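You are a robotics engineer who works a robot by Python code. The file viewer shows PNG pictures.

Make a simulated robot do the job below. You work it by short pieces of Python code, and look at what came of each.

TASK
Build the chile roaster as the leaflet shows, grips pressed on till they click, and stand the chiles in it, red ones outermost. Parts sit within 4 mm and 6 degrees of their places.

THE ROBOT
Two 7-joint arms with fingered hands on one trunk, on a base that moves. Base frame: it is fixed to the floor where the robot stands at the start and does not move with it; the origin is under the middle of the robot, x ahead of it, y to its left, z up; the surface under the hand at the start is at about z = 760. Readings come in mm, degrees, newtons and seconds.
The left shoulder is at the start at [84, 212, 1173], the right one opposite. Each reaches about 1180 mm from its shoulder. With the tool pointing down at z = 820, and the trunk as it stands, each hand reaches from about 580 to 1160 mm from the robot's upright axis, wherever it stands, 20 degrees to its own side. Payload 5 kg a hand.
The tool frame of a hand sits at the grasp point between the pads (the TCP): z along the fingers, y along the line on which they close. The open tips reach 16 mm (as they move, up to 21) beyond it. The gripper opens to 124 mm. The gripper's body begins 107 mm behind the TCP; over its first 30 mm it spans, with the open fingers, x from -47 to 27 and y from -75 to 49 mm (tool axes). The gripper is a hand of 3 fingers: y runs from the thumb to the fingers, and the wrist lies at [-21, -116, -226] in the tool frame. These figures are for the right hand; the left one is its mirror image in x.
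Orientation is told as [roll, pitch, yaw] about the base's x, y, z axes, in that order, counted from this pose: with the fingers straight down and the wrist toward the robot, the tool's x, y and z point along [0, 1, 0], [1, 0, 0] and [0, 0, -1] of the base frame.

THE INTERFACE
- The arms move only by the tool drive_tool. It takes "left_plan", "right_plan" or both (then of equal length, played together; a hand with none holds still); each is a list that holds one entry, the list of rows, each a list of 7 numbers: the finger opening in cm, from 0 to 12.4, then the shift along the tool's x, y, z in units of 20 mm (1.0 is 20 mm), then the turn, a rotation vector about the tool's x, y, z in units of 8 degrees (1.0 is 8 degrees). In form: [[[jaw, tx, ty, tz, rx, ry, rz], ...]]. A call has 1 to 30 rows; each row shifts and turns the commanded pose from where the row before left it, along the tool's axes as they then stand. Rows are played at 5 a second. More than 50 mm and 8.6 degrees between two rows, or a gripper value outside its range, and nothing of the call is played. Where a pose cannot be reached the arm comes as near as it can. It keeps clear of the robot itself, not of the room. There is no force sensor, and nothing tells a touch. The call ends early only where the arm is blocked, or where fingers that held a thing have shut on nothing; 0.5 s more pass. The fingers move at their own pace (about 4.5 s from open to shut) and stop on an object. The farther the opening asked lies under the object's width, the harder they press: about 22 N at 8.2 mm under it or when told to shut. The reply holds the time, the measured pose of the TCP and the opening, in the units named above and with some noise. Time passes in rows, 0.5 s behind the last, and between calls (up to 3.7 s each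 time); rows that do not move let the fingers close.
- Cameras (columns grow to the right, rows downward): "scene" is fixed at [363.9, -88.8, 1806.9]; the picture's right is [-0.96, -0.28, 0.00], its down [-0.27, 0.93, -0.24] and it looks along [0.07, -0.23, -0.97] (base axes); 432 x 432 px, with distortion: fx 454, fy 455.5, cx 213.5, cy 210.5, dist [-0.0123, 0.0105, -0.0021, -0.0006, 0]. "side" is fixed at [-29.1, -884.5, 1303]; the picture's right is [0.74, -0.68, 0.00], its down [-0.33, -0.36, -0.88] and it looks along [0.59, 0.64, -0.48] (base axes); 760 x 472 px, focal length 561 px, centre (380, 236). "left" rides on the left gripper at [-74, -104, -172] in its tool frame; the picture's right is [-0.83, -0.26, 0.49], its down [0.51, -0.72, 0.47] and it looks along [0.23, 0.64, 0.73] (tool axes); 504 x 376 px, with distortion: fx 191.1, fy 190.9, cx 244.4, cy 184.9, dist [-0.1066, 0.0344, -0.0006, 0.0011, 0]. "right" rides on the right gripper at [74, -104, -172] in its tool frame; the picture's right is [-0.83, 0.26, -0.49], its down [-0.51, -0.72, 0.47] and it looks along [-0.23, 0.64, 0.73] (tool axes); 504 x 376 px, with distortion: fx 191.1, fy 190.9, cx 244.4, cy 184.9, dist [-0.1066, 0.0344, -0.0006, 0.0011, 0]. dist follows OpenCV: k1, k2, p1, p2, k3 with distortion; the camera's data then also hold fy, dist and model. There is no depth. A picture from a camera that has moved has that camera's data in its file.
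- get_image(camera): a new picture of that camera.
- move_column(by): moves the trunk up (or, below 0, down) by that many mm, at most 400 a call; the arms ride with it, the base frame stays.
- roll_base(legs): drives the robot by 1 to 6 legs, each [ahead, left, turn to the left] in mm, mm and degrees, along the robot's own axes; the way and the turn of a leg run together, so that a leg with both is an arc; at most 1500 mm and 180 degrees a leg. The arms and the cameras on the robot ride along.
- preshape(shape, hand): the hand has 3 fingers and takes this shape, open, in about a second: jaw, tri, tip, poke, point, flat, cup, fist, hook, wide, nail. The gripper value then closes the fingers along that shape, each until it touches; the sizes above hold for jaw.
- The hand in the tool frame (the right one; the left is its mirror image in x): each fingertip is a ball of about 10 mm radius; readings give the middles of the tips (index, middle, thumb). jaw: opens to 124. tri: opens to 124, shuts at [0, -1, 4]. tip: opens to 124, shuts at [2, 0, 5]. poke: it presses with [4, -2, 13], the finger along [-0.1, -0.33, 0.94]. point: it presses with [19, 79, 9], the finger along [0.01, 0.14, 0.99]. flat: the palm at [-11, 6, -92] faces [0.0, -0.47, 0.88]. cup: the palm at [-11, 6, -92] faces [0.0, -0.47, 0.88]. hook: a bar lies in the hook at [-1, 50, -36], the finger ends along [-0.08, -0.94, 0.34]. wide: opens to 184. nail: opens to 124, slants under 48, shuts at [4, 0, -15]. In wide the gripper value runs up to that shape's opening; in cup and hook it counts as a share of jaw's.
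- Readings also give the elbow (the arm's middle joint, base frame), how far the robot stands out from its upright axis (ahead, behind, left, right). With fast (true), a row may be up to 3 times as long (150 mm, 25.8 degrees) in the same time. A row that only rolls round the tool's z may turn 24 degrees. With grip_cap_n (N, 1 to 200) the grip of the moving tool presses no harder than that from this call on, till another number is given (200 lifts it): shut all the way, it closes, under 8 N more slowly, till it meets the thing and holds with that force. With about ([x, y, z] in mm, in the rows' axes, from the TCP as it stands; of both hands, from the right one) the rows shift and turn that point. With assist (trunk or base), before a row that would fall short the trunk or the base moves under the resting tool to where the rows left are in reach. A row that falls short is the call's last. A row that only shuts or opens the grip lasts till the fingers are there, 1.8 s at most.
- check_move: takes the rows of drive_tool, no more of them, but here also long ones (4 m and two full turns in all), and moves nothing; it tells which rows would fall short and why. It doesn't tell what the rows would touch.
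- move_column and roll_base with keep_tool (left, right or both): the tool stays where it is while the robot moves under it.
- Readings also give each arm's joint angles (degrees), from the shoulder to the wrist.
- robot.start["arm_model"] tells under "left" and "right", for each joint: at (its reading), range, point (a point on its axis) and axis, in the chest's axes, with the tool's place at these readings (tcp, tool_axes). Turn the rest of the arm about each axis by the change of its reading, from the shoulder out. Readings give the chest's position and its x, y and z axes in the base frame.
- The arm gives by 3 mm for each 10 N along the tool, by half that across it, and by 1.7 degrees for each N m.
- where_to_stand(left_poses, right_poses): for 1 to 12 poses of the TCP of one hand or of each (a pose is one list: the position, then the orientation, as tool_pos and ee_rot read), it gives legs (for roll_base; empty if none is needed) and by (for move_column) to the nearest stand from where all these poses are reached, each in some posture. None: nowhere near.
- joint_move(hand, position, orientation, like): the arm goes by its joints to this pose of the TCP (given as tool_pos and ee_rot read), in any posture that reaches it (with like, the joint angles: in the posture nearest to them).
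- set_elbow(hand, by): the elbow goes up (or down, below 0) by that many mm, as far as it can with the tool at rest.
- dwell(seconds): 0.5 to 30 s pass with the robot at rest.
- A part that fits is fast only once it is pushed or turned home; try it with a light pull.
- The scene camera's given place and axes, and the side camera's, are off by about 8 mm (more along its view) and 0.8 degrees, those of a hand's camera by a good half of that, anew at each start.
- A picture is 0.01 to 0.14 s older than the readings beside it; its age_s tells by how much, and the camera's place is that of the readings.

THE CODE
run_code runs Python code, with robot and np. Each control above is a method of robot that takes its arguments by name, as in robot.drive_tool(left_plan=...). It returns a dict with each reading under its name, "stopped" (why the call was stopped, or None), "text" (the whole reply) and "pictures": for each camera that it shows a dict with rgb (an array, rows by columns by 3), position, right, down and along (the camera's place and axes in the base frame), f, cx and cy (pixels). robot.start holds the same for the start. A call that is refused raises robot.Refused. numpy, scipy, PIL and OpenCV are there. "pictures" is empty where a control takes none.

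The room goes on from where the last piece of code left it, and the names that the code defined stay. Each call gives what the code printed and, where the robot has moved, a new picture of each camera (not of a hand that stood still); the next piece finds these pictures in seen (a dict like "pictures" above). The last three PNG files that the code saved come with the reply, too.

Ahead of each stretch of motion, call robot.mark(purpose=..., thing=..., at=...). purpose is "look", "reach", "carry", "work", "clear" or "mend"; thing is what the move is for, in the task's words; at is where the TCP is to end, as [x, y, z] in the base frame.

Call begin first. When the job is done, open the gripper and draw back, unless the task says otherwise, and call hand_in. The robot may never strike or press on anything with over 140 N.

Request:
begin()

```text
The code runs in /workdir/runs/start0.
time_s: 0.0
left_tool_pos: [809.3, -101.6, 1015.9]
left_ee_rot: [0.0, 0.0, 0.0]
left_opening: 123.4
left_shape: jaw
left_fingertips: [[-9.2, 71.7, 4.1], [16.1, 70.4, 5.0], [0.3, -71.8, 1.7]]
left_joint angles: [88.4, -1.9, -35.1, 94.3, 10.4, -111.3, 37.8]
left_elbow: [501.4, 177.9, 935.7]
right_tool_pos: [498.1, -560.5, 1004.9]
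right_ee_rot: [0.0, 0.0, 0.0]
right_opening: 123.8
right_shape: jaw
right_fingertips: [[9.0, 70.8, 4.2], [-15.5, 71.6, 4.9], [0.0, -71.6, 2.1]]
right_joint angles: [33.6, 146.7, -43.4, 126.5, 30.5, 7.8, 97.2]
right_elbow: [97.7, -495.0, 1560.0]
trunk travel left (down, up): [-367.0, 197.0]
robot x, y, heading: [-1.9, 0.2, 0.1]
stands out: [905.0, 280.0, 287.0, 653.0]
chest position: [66.7, -1.6, 1183.6]
chest axes: [[0.8509, 0.0, -0.5253], [0.0, 1.0, 0.0], [0.5253, 0.0, 0.8509]]
at 0 s; pictures: scene, right, left, side
```

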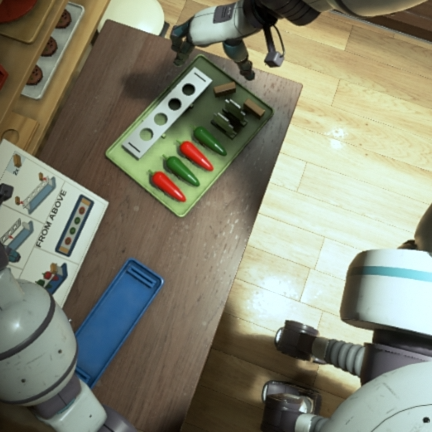

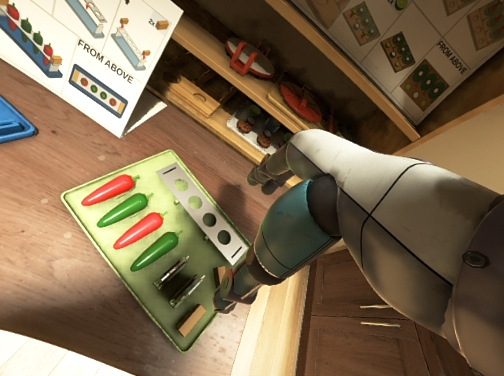

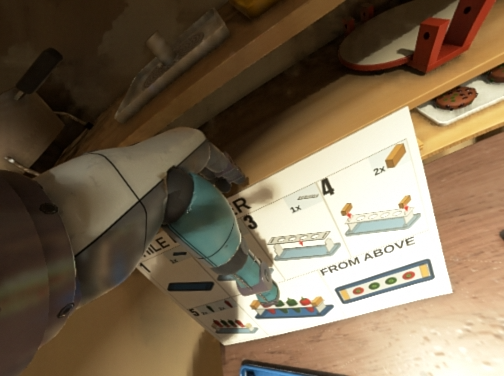

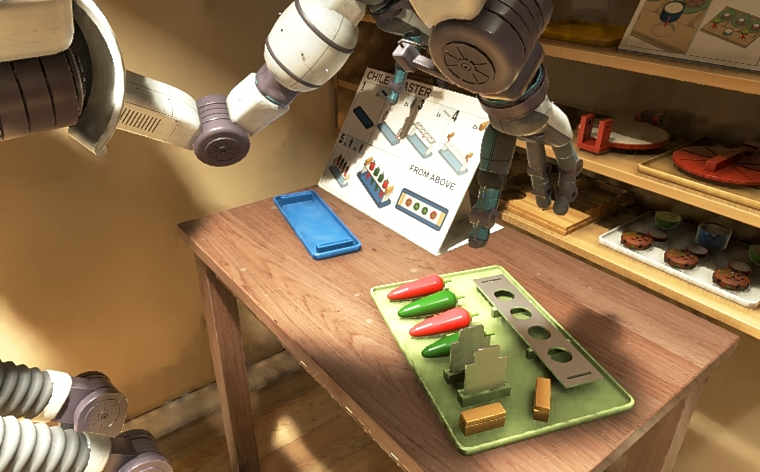

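```python
from PIL import Image
import cv2, json
print(robot.start.keys())
P=robot.start['pictures']
for k,v in P.items():
    print(k,{a:(b if a!='rgb' else b.shape) for a,b in v.items()})
def crop(pic,box,s,name):
    im=pic['rgb'] if isinstance(pic,dict) else pic
    x0,y0,x1,y1=box
    c=cv2.resize(np.ascontiguousarray(im[y0:y1,x0:x1]),None,fx=s,fy=s,interpolation=cv2.INTER_CUBIC)
    Image.fromarray(c).save(name)
crop(P['side'],(310,55,510,265),5,'a.png')
crop(P['left'],(130,100,470,360),4,'b.png')
crop(P['side'],(360,250,650,460),4,'c.png')
print(robot.start['arm_model'])
```

```text
dict_keys(['stopped', 'text', 'time_s', 'left_tool_pos', 'left_ee_rot', 'left_opening', 'left_shape', 'left_fingertips', 'left_joint angles', 'left_elbow', 'right_tool_pos', 'right_ee_rot', 'right_opening', 'right_shape', 'right_fingertips', 'right_joint angles', 'right_elbow', 'trunk travel left (down, up)', 'robot x, y, heading', 'stands out', 'chest position', 'chest axes', 'pictures', 'arm_model'])
scene {'position': array([ 363.9,  -88.8, 1806.9]), 'right': array([-0.9594, -0.2821,  0.    ]), 'down': array([-0.2741,  0.9323, -0.2358]), 'along': array([ 0.0665, -0.2262, -0.9718]), 'f': 454.0, 'cx': 213.5, 'cy': 210.5, 'fy': 455.5, 'dist': array([-0.0123,  0.0105, -0.0021, -0.0006,  0.    ]), 'model': 'radial', 'age_s': 0.017, 'rgb': (432, 432, 3)}
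right {'position': array([ 393.3, -488.1, 1176.5]), 'right': array([ 0.2622, -0.8286,  0.4946]), 'down': array([-0.7216, -0.5087, -0.4697]), 'along': array([ 0.6408, -0.2338, -0.7313]), 'f': 191.1, 'cx': 244.4, 'cy': 184.9, 'fy': 190.9, 'dist': array([-0.1066,  0.0344, -0.0006,  0.0011,  0.    ]), 'model': 'radial', 'age_s': 0.045, 'rgb': (376, 504, 3)}
left {'position': array([ 704.6, -174.2, 1187.3]), 'right': array([-0.2609, -0.8301, -0.4929]), 'down': array([-0.7222,  0.5066, -0.4709]), 'along': array([ 0.6406,  0.233 , -0.7316]), 'f': 191.1, 'cx': 244.4, 'cy': 184.9, 'fy': 190.9, 'dist': array([-0.1066,  0.0344, -0.0006,  0.0011,  0.    ]), 'model': 'radial', 'age_s': 0.032, 'rgb': (376, 504, 3)}
side {'position': array([ -29.1, -884.5, 1303. ]), 'right': array([ 0.7354, -0.6776,  0.    ]), 'down': array([-0.3273, -0.3552, -0.8756]), 'along': array([ 0.5933,  0.6439, -0.483 ]), 'f': 560.7, 'cx': 380.0, 'cy': 236.0, 'age_s': 0.039, 'rgb': (472, 760, 3)}
{'left': {'at': [88.38, -1.86, -35.14, 94.3, 10.45, -111.29, 37.8], 'range': [[-66.0, 170.0], [-23.0, 147.0], [-147.0, 147.0], [2.0, 144.0], [-164.0, 164.0], [-115.0, 115.0], [-172.0, 172.0]], 'point': [[20.0, 127.9, 0.0], [20.0, 211.7, 0.0], [163.4, 207.1, -4.0], [498.1, 175.6, 15.9], [523.9, 92.1, 132.6], [502.8, -79.4, 378.2], [554.0, -79.4, 358.2]], 'axis': [[0.0, -1.0, 0.0], [0.0282, 0.0, 0.9996], [-0.9991, 0.0324, 0.0282], [-0.0427, -0.8173, -0.5746], [0.0705, 0.5712, -0.8178], [-0.2227, -0.7901, -0.5711], [-0.9316, -0.0002, 0.3635]], 'slides': [False, False, False, False, False, False, False], 'tcp': [719.7, -100.7, 247.1], 'tool_axes': [[-0.0001, 1.0, 0.0002], [0.851, 0.0, 0.5252], [0.5252, 0.0002, -0.851]]}, 'right': {'at': [33.56, 146.68, -43.39, 126.53, 30.53, 7.79, 97.19], 'range': [[-66.0, 170.0], [-23.0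, 147.0], [-147.0, 147.0], [2.0, 144.0], [-164.0, 164.0], [-115.0, 115.0], [-172.0, 172.0]], 'point': [[20.0, -128.0, 0.0], [20.0, -211.7, 0.0], [-46.3, -290.6, 99.9], [-171.8, -495.2, 336.2], [-36.4, -542.3, 309.5], [242.6, -582.6, 206.1], [293.9, -582.5, 186.1]], 'axis': [[0.0, -1.0, 0.0], [-0.8333, 0.0, -0.5528], [-0.4619, -0.5494, 0.6963], [0.3517, 0.6072, 0.7124], [0.9292, -0.1342, -0.3444], [0.3606, 0.1252, 0.9243], [0.9316, 0.0002, -0.3635]], 'slides': [False, False, False, False, False, False, False], 'tcp': [459.6, -561.2, 75.0], 'tool_axes': [[-0.0002, 1.0, 0.0], [0.851, 0.0002, 0.5252], [0.5252, 0.0001, -0.851]]}}
at 0 s; pictures: a.png, b.png, c.png
```

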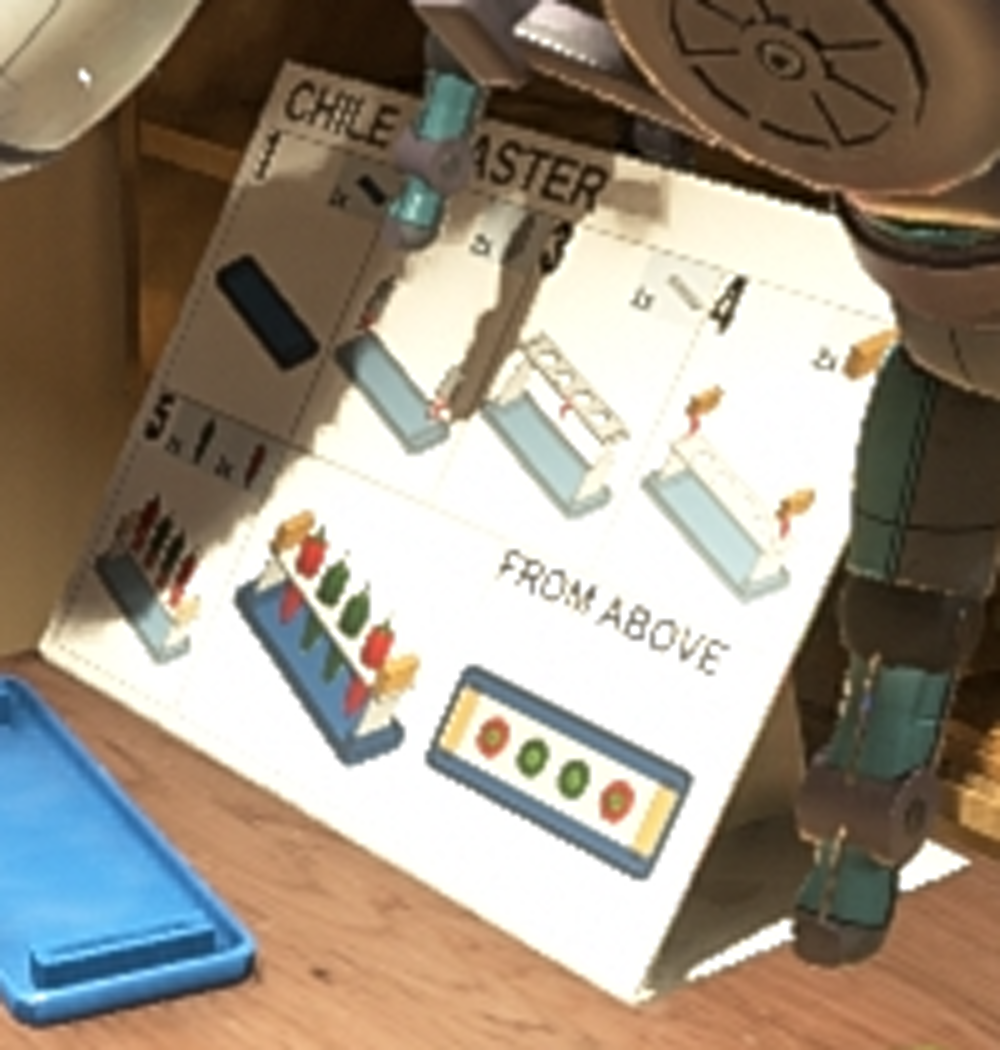

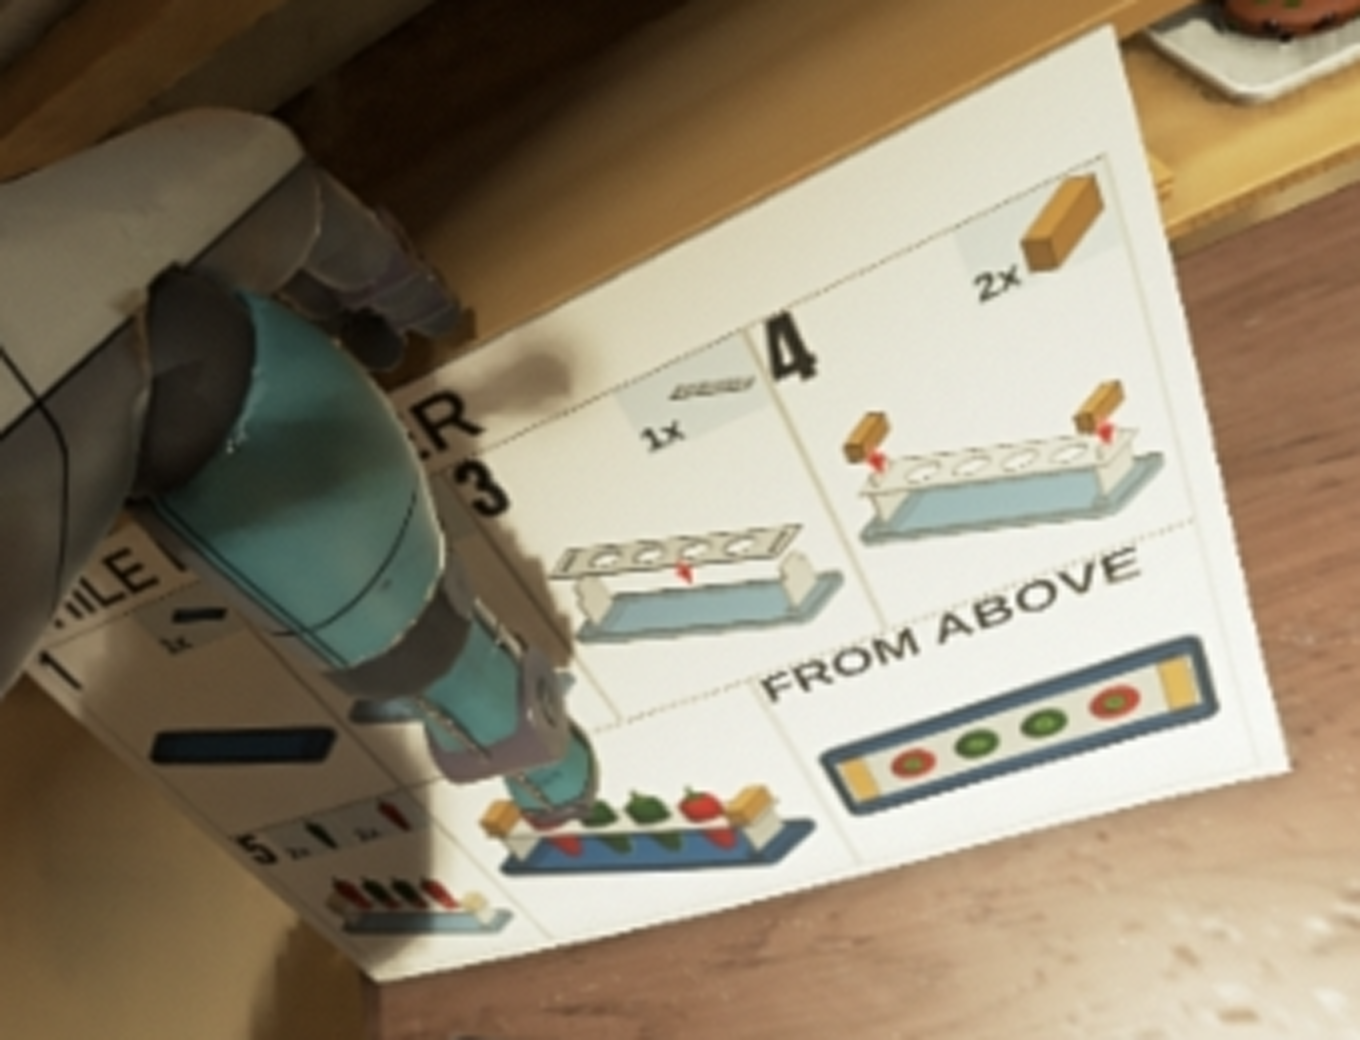

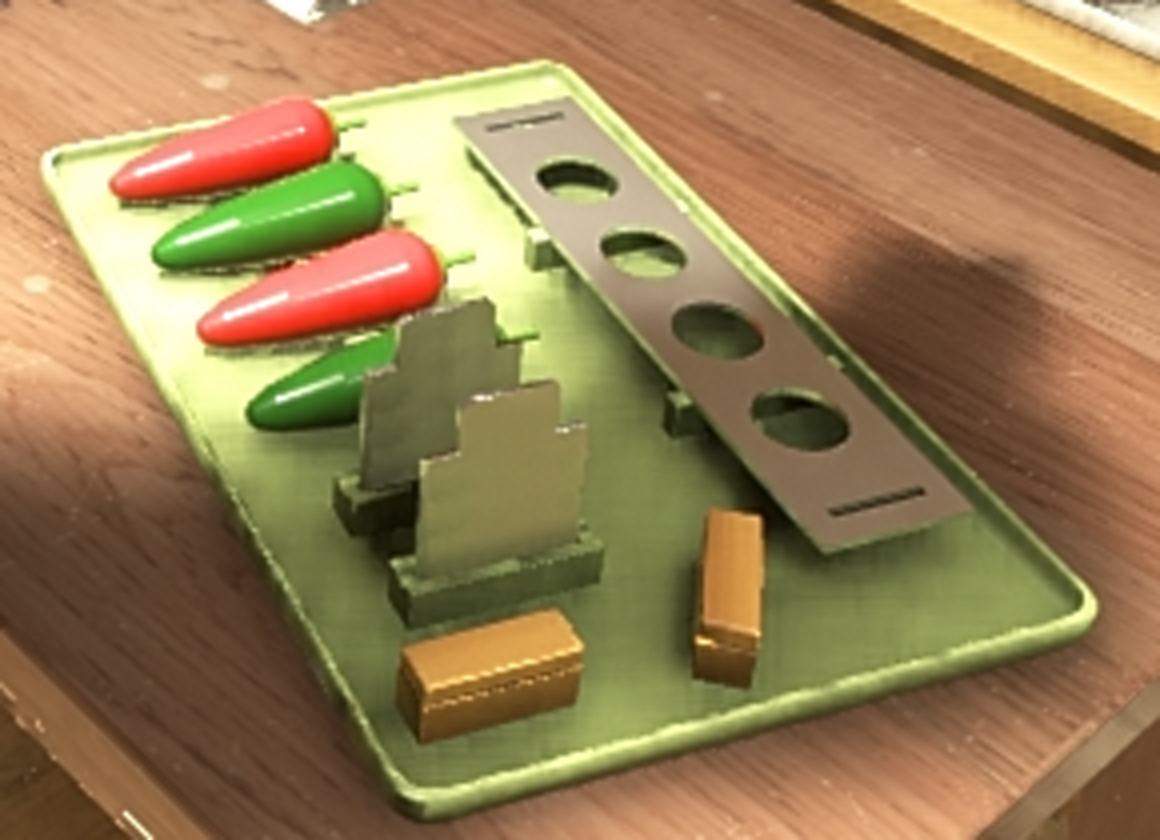

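```python
def grab(cam,n=6):
    acc=[];pic=None
    for i in range(n):
        r=robot.get_image(camera=cam)
        pic=r['pictures'][cam]
        acc.append(pic['rgb'].astype(np.float32))
    pic=dict(pic); pic['rgb']=np.clip(np.mean(acc,0)+.5,0,255).astype(np.uint8)
    return pic
S0=grab('scene');D0=grab('side');R0=grab('right');L0=grab('left')
r=robot.get_image(camera='scene');print(r['text'])
crop(S0,(95,45,285,225),6,'a.png')
crop(S0,(50,245,190,405),6,'b.png')
crop(D0,(260,180,380,270),9,'c.png')
```

```text
taken
at 0 s; pictures: a.png, b.png, c.png
```

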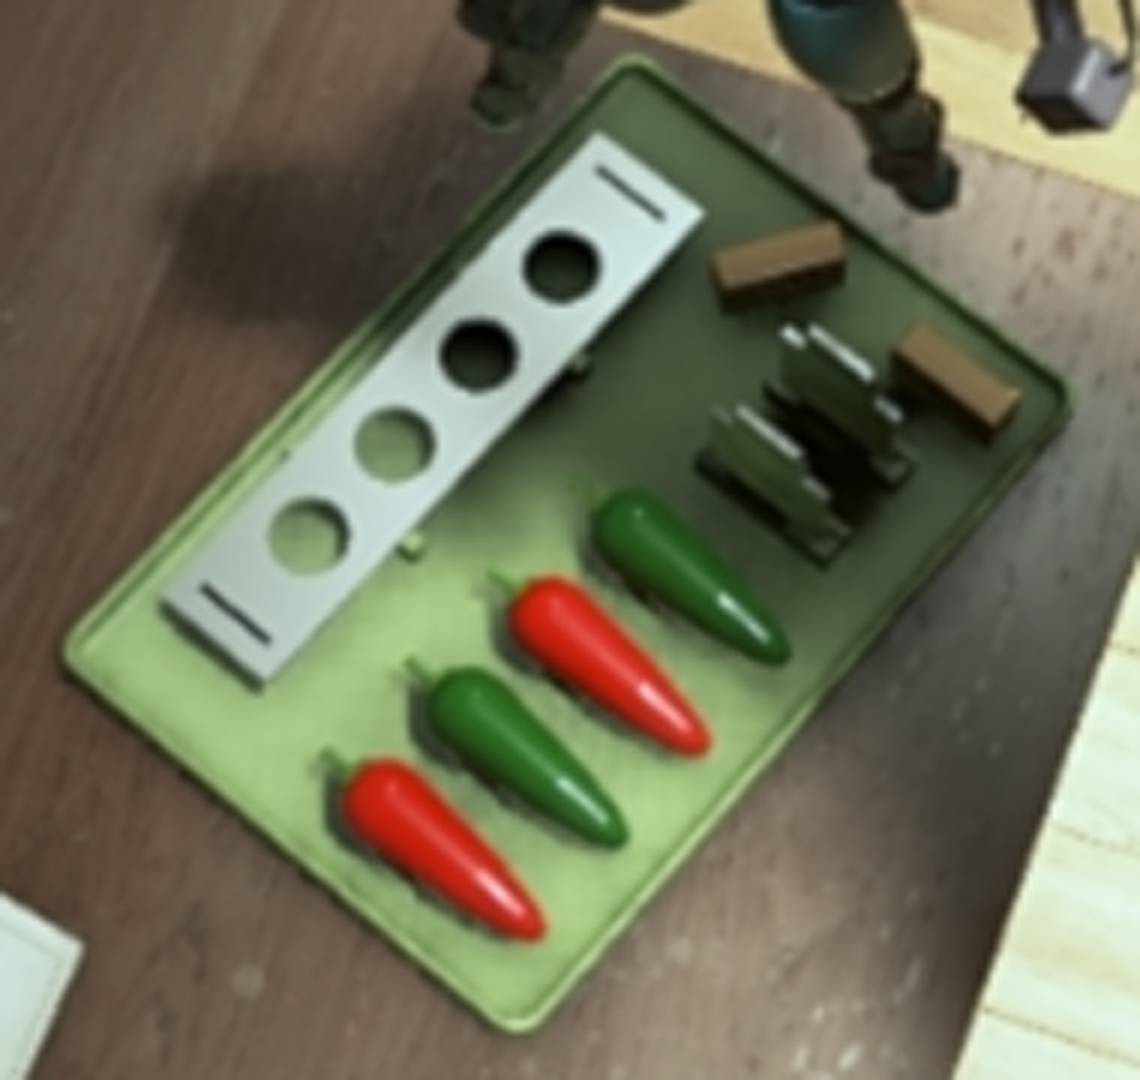

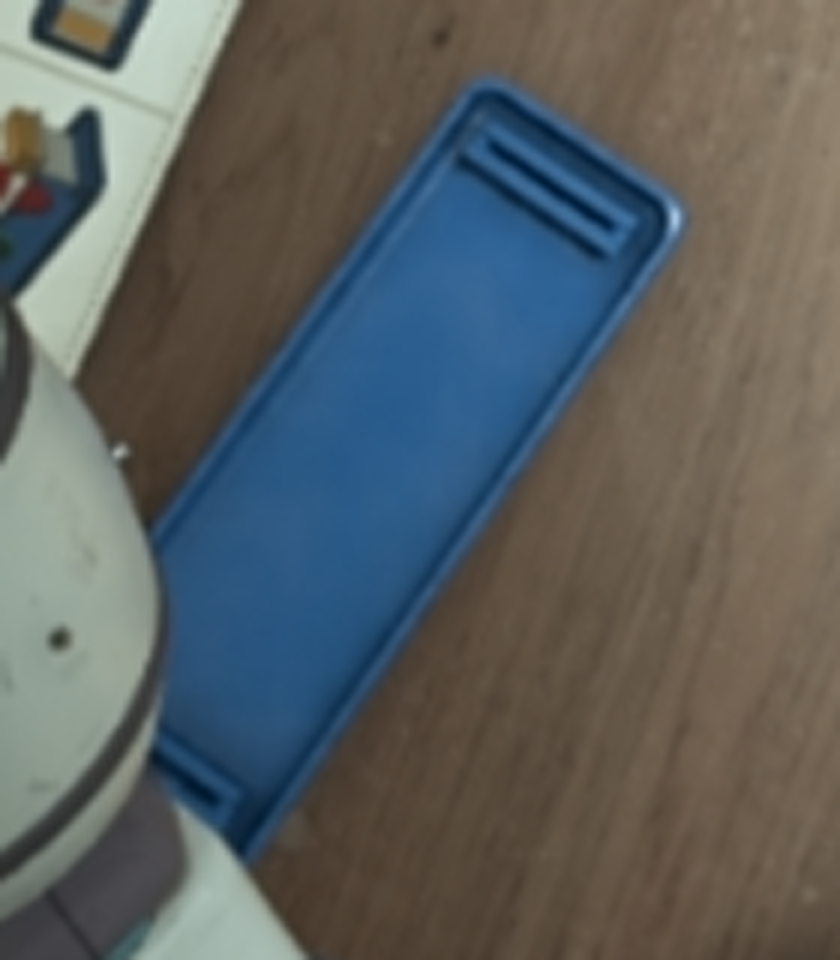

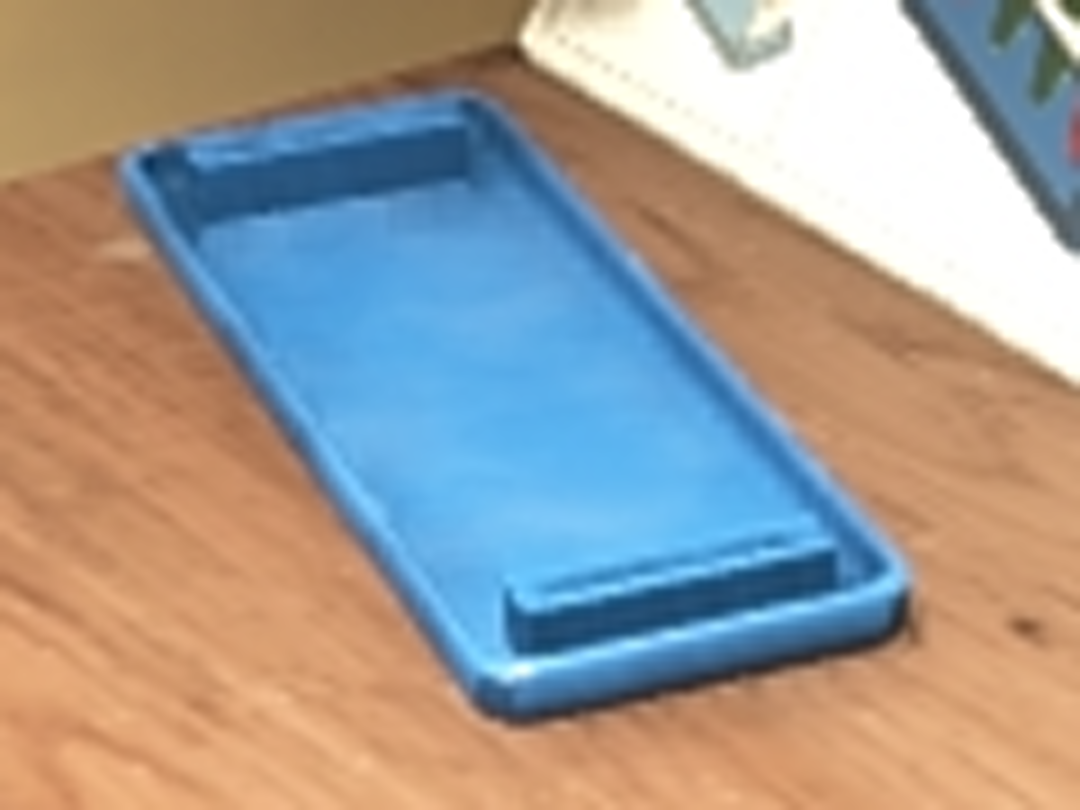

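```python
crop(D0,(430,315,570,440),9,'a.png')
crop(R0,(50,140,260,360),5,'b.png')
crop(D0,(460,260,610,400),8,'c.png')
```

```text
at 0 s; pictures: a.png, b.png, c.png
```

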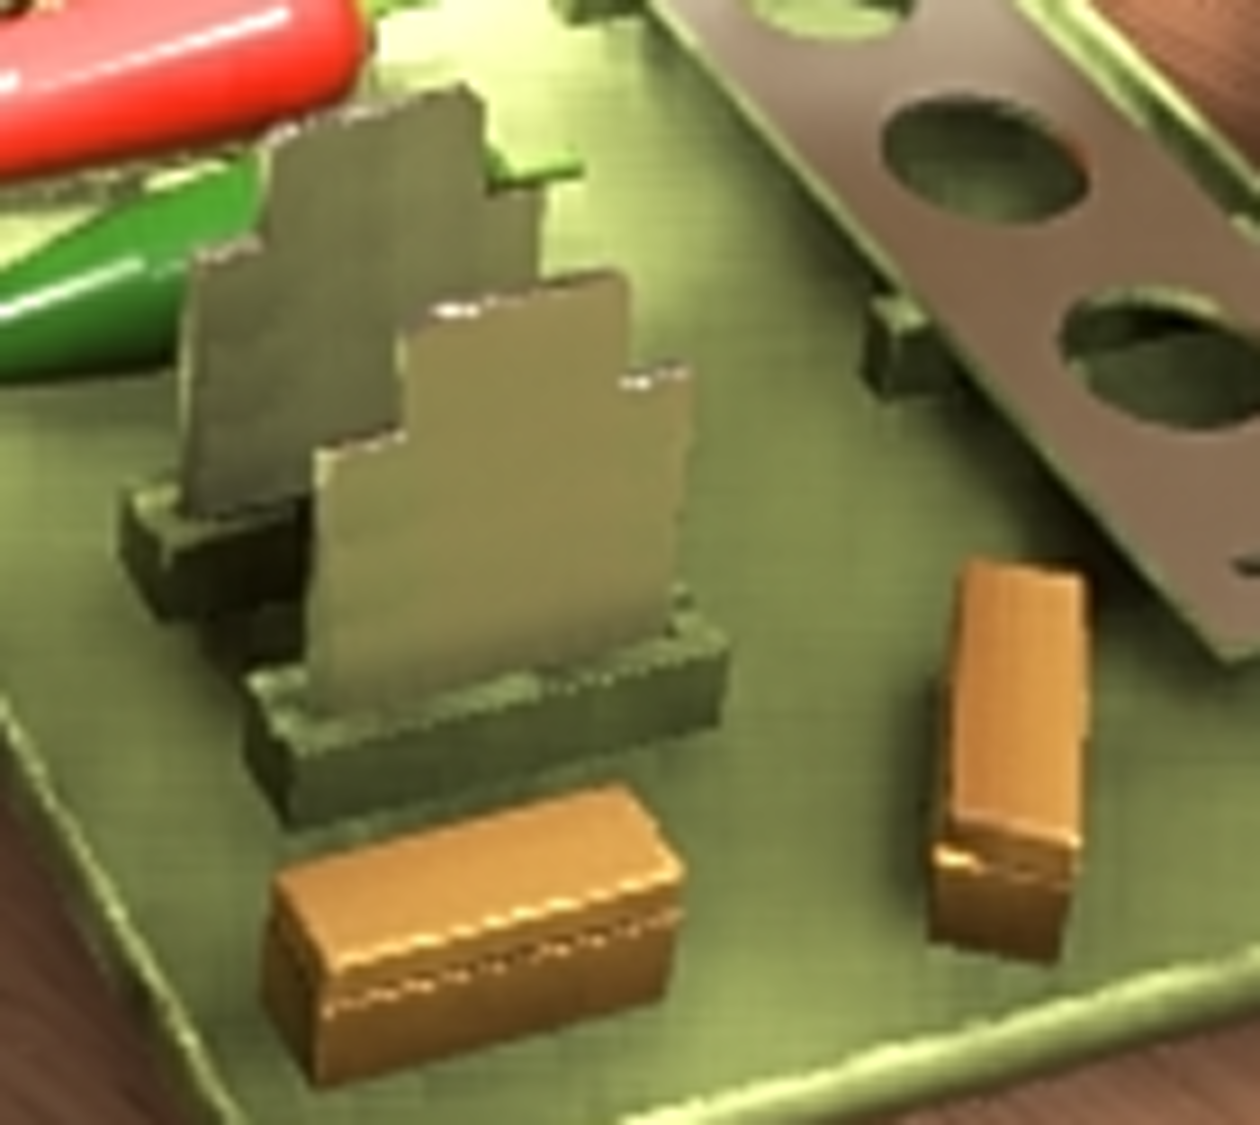

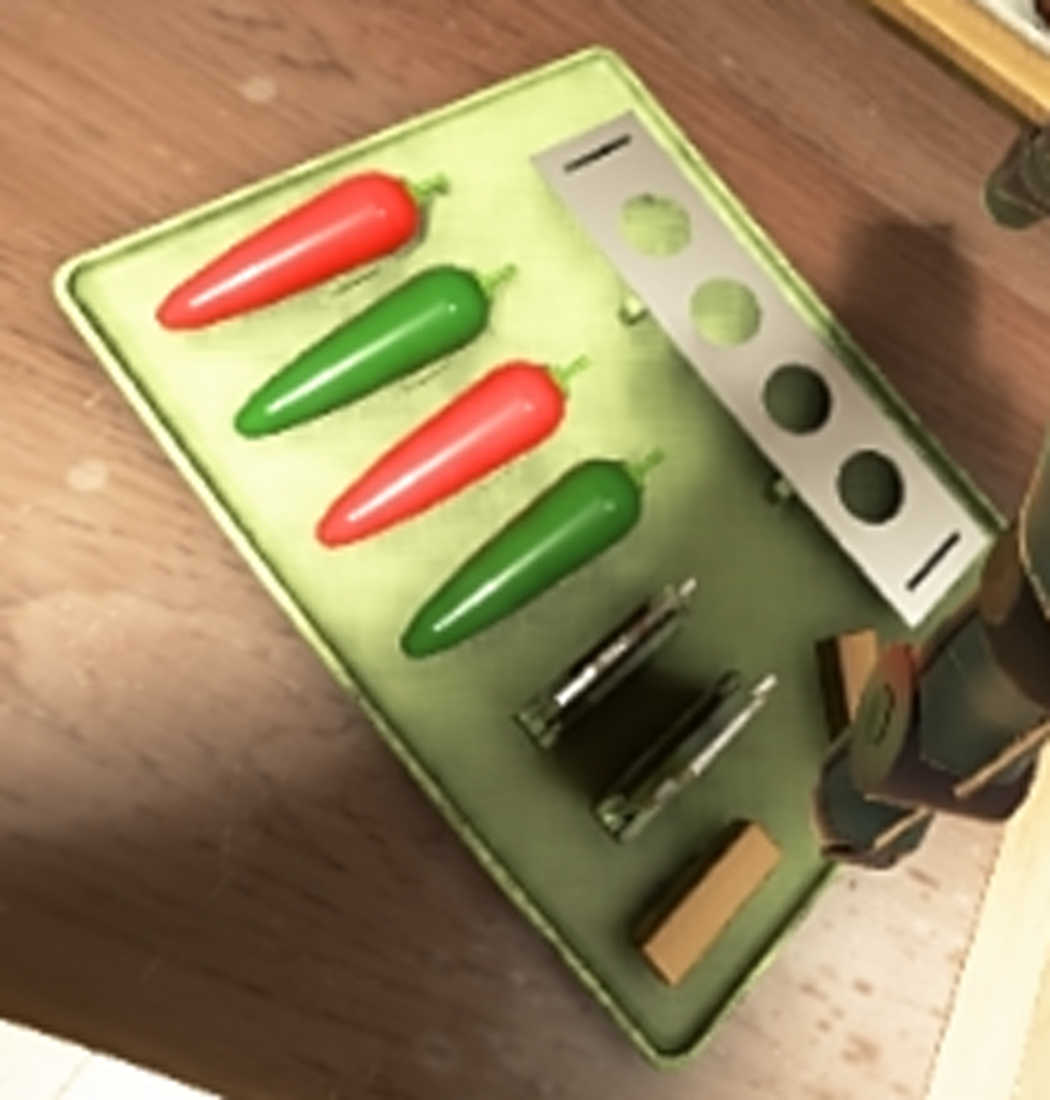

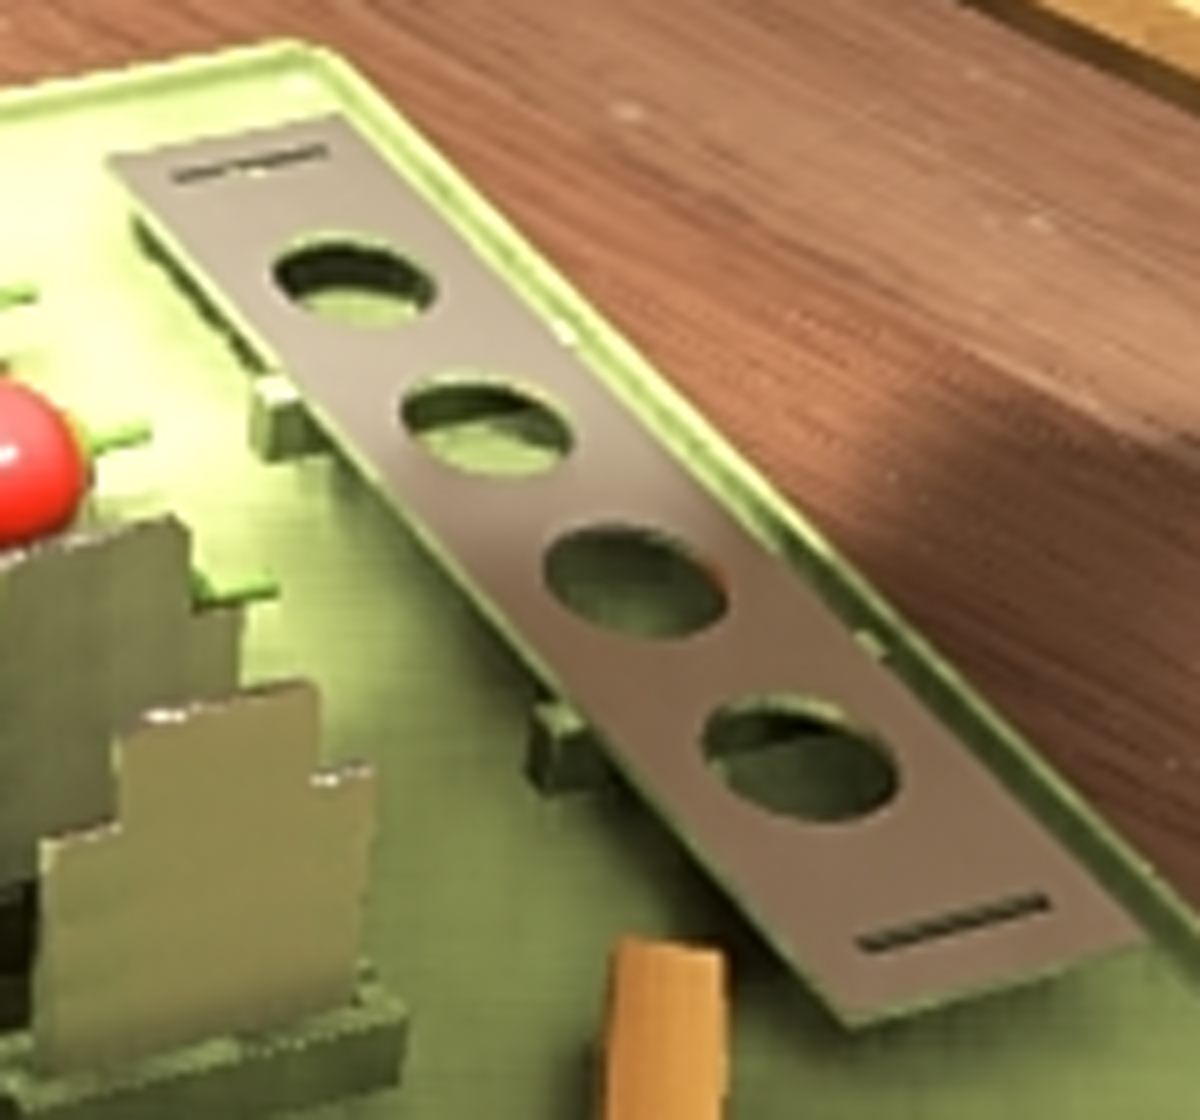

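```python
from scipy.spatial.transform import Rotation as Rot
from scipy.optimize import least_squares
np.set_printoptions(precision=2,suppress=True,linewidth=160)
def camR(p):
    M=np.array([p['right'],p['down'],p['along']],float).T
    u,s,vt=np.linalg.svd(M); return u@vt
def K(p): return np.array([[p['f'],0,p['cx']],[0,p.get('fy',p['f']),p['cy']],[0,0,1.]])
def Dd(p): return np.array(p.get('dist',np.zeros(5)),float)
CAL={k:np.zeros(6) for k in ['scene','side','left','right']}  # in camera axes: dpos(mm), drot(deg)
def pose(p,cal=None):
    c=(cal or CAL)[p['cam']]
    R=camR(p); return np.array(p['position'])+R@c[:3], R@Rot.from_rotvec(np.radians(c[3:])).as_matrix()
def proj(p,X,cal=None):
    t,R=pose(p,cal); X=np.atleast_2d(np.array(X,float)); Y=(X-t)@R
    x=Y[:,0]/Y[:,2];y=Y[:,1]/Y[:,2];k1,k2,p1,p2,k3=Dd(p);r2=x*x+y*y
    f=1+k1*r2+k2*r2*r2+k3*r2**3
    xd=x*f+2*p1*x*y+p2*(r2+2*x*x); yd=y*f+p1*(r2+2*y*y)+2*p2*x*y
    return np.stack([p['f']*xd+p['cx'],p.get('fy',p['f'])*yd+p['cy']],1)
def ray(p,uv,cal=None):
    t,R=pose(p,cal)
    n=cv2.undistortPointsIter(np.array([[uv]],float),K(p),Dd(p),None,None,(3,100,1e-9))[0,0]
    d=R@np.array([n[0],n[1],1]); return t,d/np.linalg.norm(d)
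def onz(p,uv,z):
    t,d=ray(p,uv); return t+d*(z-t[2])/d[2]
def tri(obs):
    A=np.zeros((3,3));b=np.zeros(3)
    for p,uv in obs:
        t,d=ray(p,uv);M=np.eye(3)-np.outer(d,d);A+=M;b+=M@t
    return np.linalg.solve(A,b)
def cc(x0,y0,s): return lambda u,v:(x0+(u+.5)/s-.5,y0+(v+.5)/s-.5)
S0['cam']='scene';D0['cam']='side';R0['cam']='right';L0['cam']='left'
def grab(cam,n=5):
    acc=[];pics=[]
    for i in range(n):
        pic=robot.get_image(camera=cam)['pictures'][cam]
        pics.append(pic);acc.append(pic['rgb'].astype(np.float32))
    pic=dict(pic); pic['rgb']=np.clip(np.mean(acc,0)+.5,0,255).astype(np.uint8);pic['cam']=cam
    for k in ['position','right','down','along']: pic[k]=np.mean([q[k] for q in pics],0)
    return pic
OBS={}
def add(p,f,d):
    for k,uv in d.items(): OBS.setdefault(k,[]).append((p,f(*uv)))
add(S0,cc(95,45,6),dict(rA=(265,682),rB=(161,600),rC=(706,211),rD=(598,131),h1=(309,536),h2=(395,444),h3=(479,355),h4=(562,266),s1=(236,614),s2=(631,192),
   g1a=(995,427),g1b=(1021,396),g1c=(919,323),g1d=(892,353),g2a=(845,256),g2b=(833,222),g2c=(711,259),g2d=(723,293),
   p1a=(872,376),p1b=(812,328),p2a=(802,456),p2b=(739,408),st1=(325,753),st2=(408,661),st3=(492,573),st4=(574,485)))
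add(D0,cc(460,260,8),dict(rA=(106,158),rB=(340,113),rC=(850,1018),rD=(1145,938),h1=(355,279),h2=(487,423),h3=(636,581),h4=(801,758),s1=(251,163),s2=(954,924),st2=(35,292),st3=(150,431),st4=(278,588)))
add(D0,cc(430,315,9),dict(g1a=(275,875),g1b=(333,970),g1c=(685,868),g1d=(618,783),g2a=(950,820),g2b=(1082,840),g2c=(1085,575),g2d=(965,560),p1a=(402,320),p1b=(625,272),p2a=(265,135),p2b=(475,86)))
add(R0,cc(50,140,5),dict(rA=(531,157),rB=(634,111),rC=(914,627),h1=(656,227),h2=(725,312),h3=(797,399),h4=(871,486),s1=(598,153),s2=(933,562),
   g1a=(640,949),g1b=(673,985),g1c=(783,855),g1d=(751,821),st1=(445,181),st2=(515,269),st3=(587,361),st4=(664,455)))
add(S0,cc(50,245,6),dict(k1a=(614,222),k1b=(487,146),knot=(441,37)))
add(D0,cc(260,180,9),dict(k1a=(545,590),k1b=(795,540),knot=(1025,627)))
for k,o in OBS.items():
    X=tri(o);print(k,X,[ (proj(p,X)[0]-uv).round(1) for p,uv in o])
```

```text
rA [ 640.59 -400.59  772.2 ] [array([1.1, 1.2]), array([ 2.8, -0.5]), array([-0.6, -0.3])]
rB [ 693.5  -423.68  771.32] [array([0.9, 0.5]), array([ 3. , -0.4]), array([-1.5, -0.4])]
rC [ 526.38 -649.89  775.49] [array([2.2, 1. ]), array([ 4.4, -0.8]), array([-1.2, -1.6])]
rD [ 583.45 -671.02  772.33] [array([0.9, 1.9]), array([ 3.8, -1.4])]
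h1 [ 642.46 -465.2   772.44] [array([1.4, 1.2]), array([ 3.2, -0.3]), array([-0.8, -0.8])]
h2 [ 620.62 -513.08  773.13] [array([1.6, 1.3]), array([ 3.5, -0.4]), array([-0.8, -0.9])]
h3 [ 599.08 -561.04  773.61] [array([1.8, 1.1]), array([ 3.6, -0.3]), array([-0.9, -1.3])]
h4 [ 577.48 -609.18  774.34] [array([2., 1.]), array([ 3.9, -0.5]), array([-1. , -1.4])]
s1 [ 660.49 -424.13  773.62] [array([1.1, 1.3]), array([ 2.9, -0.6]), array([-0.6, -0.3])]
s2 [ 558.7  -649.73  774.94] [array([2.3, 1. ]), array([ 4.1, -0.5]), array([-1. , -1.9])]
g1a [ 384.16 -587.19  782.6 ] [array([2.6, 0.8]), array([ 3.4, -0.7]), array([-0.5, -2.9])]
g1b [ 377.54 -603.07  782.3 ] [array([2.6, 1. ]), array([ 3.6, -0.9]), array([-0.4, -2.7])]
g1c [ 426.38 -624.14  782.04] [array([2.6, 0.4]), array([ 3.3, -0.5]), array([-1. , -2.8])]
g1d [ 433.21 -608.16  781.24] [array([2.7, 0.6]), array([ 3.4, -0.4]), array([-0.9, -2.8])]
g2a [ 466.57 -641.77  778.01] [array([1.1, 2. ]), array([ 4.2, -1.4])]
g2b [ 476.21 -655.94  777.86] [array([0.9, 1.7]), array([ 3.7, -1.2])]
g2c [ 521.21 -626.53  777.41] [array([0.7, 1.3]), array([ 2.6, -0.9])]
g2d [ 511.66 -612.82  777.23] [array([0.8, 1.5]), array([ 3., -1.])]
p1a [ 436.06 -563.72  836.72] [array([1.4, 2.2]), array([ 4.6, -1.6])]
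p1b [ 465.45 -577.92  836.69] [array([0.9, 1.6]), array([ 3.1, -1.1])]
p2a [ 452.98 -524.05  837.11] [array([1.4, 2.2]), array([ 4.2, -1.4])]
p2b [ 483.08 -537.3   837.28] [array([1. , 1.6]), array([ 3. , -1.1])]
st1 [ 609.96 -380.27  771.7 ] [array([0.5, 0.6]), array([ 0.8, -0.4])]
st2 [ 587.22 -424.95  774.4 ] [array([1.3, 1.1]), array([ 2.8, -0.2]), array([-0.6, -0.8])]
st3 [ 566.13 -471.09  774.82] [array([1.4, 0.8]), array([2.7, 0. ]), array([-0.8, -1.1])]
st4 [ 545.28 -517.88  774.89] [array([1.6, 0.5]), array([2.9, 0.1]), array([-1.2, -1.4])]
k1a [ 517.57 -129.71  773.87] [array([1.3, 1.5]), array([ 2.3, -0.6])]
k1b [ 573.83 -143.54  770.31] [array([1.1, 1.3]), array([ 2. , -0.5])]
knot [ 608.62 -179.5   750.39] [array([1.2, 1.4]), array([ 2.1, -0.6])]
at 0 s; pictures: none, as the robot has not moved
```

```python
RB=np.array([[0,1,0],[1,0,0],[0,0,-1.]]).T
def Rof(e): return Rot.from_euler('xyz',e,degrees=True).as_matrix()@RB
def eof(R): return Rot.from_matrix(R@RB.T).as_euler('xyz',degrees=True)
st=robot.start
def tips(r,h): return np.array(r[h+'_tool_pos'])+np.array(r[h+'_fingertips'])@Rof(r[h+'_ee_rot']).T
def show(p,box,s,name,pts=(),lines=(),circ=(),gamma=1.0):
    x0,y0,x1,y1=[int(v) for v in box]
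    im=p['rgb'][y0:y1,x0:x1]
    if gamma!=1: im=(255*(im/255.)**gamma).astype(np.uint8)
    c=cv2.resize(np.ascontiguousarray(im),None,fx=s,fy=s,interpolation=cv2.INTER_CUBIC)
    T=lambda X:((proj(p,X)-[x0,y0]+.5)*s-.5)
    for X in pts:
        u=T(X)[0]; cv2.drawMarker(c,(int(round(u[0])),int(round(u[1]))),(255,0,255),cv2.MARKER_CROSS,9,1)
    for L in lines:
        L=np.array(L,float); Q=np.concatenate([np.linspace(L[i],L[i+1],6) for i in range(len(L)-1)])
        cv2.polylines(c,[np.round(T(Q)*16).astype(np.int32)],False,(255,0,255),1,cv2.LINE_AA,4)
    for X,r in circ:
        t,R=pose(p); d=np.array(X)-t; d/=np.linalg.norm(d); a=np.cross(d,R[:,0]);a/=np.linalg.norm(a);b=np.cross(d,a)
        Q=[np.array(X)+r*(a*np.cos(q)+b*np.sin(q)) for q in np.linspace(0,2*np.pi,40)]
        cv2.polylines(c,[np.round(T(Q)*16).astype(np.int32)],False,(0,255,255),1,cv2.LINE_AA,4)
    if name: Image.fromarray(c).save(name)
    return c
cir=[(X,10) for X in list(tips(st,'right'))+list(tips(st,'left'))]+[(R0['position'],5),(L0['position'],5)]
show(S0,(160,20,300,100),8,'a.png',circ=cir,gamma=.6)
show(D0,(370,30,600,260),5,'b.png',circ=cir,gamma=.7)
show(R0,(190,120,340,330),5,'c.png',circ=cir[:3],gamma=.7)
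print(onz(S0,(302,85),755),onz(S0,(184,430),755),onz(S0,(107,20),755),onz(D0,(179,225),755),onz(D0,(318,186),755),onz(D0,(438,255),755))
```

```text
[ 311.53 -712.82  755.  ] [360.19 147.38 755.  ] [ 852.98 -750.86  755.  ] [366.3  166.97 755.  ] [703.3  131.21 755.  ] [ 674.55 -284.    755.  ]
at 0 s; pictures: a.png, b.png, c.png
```

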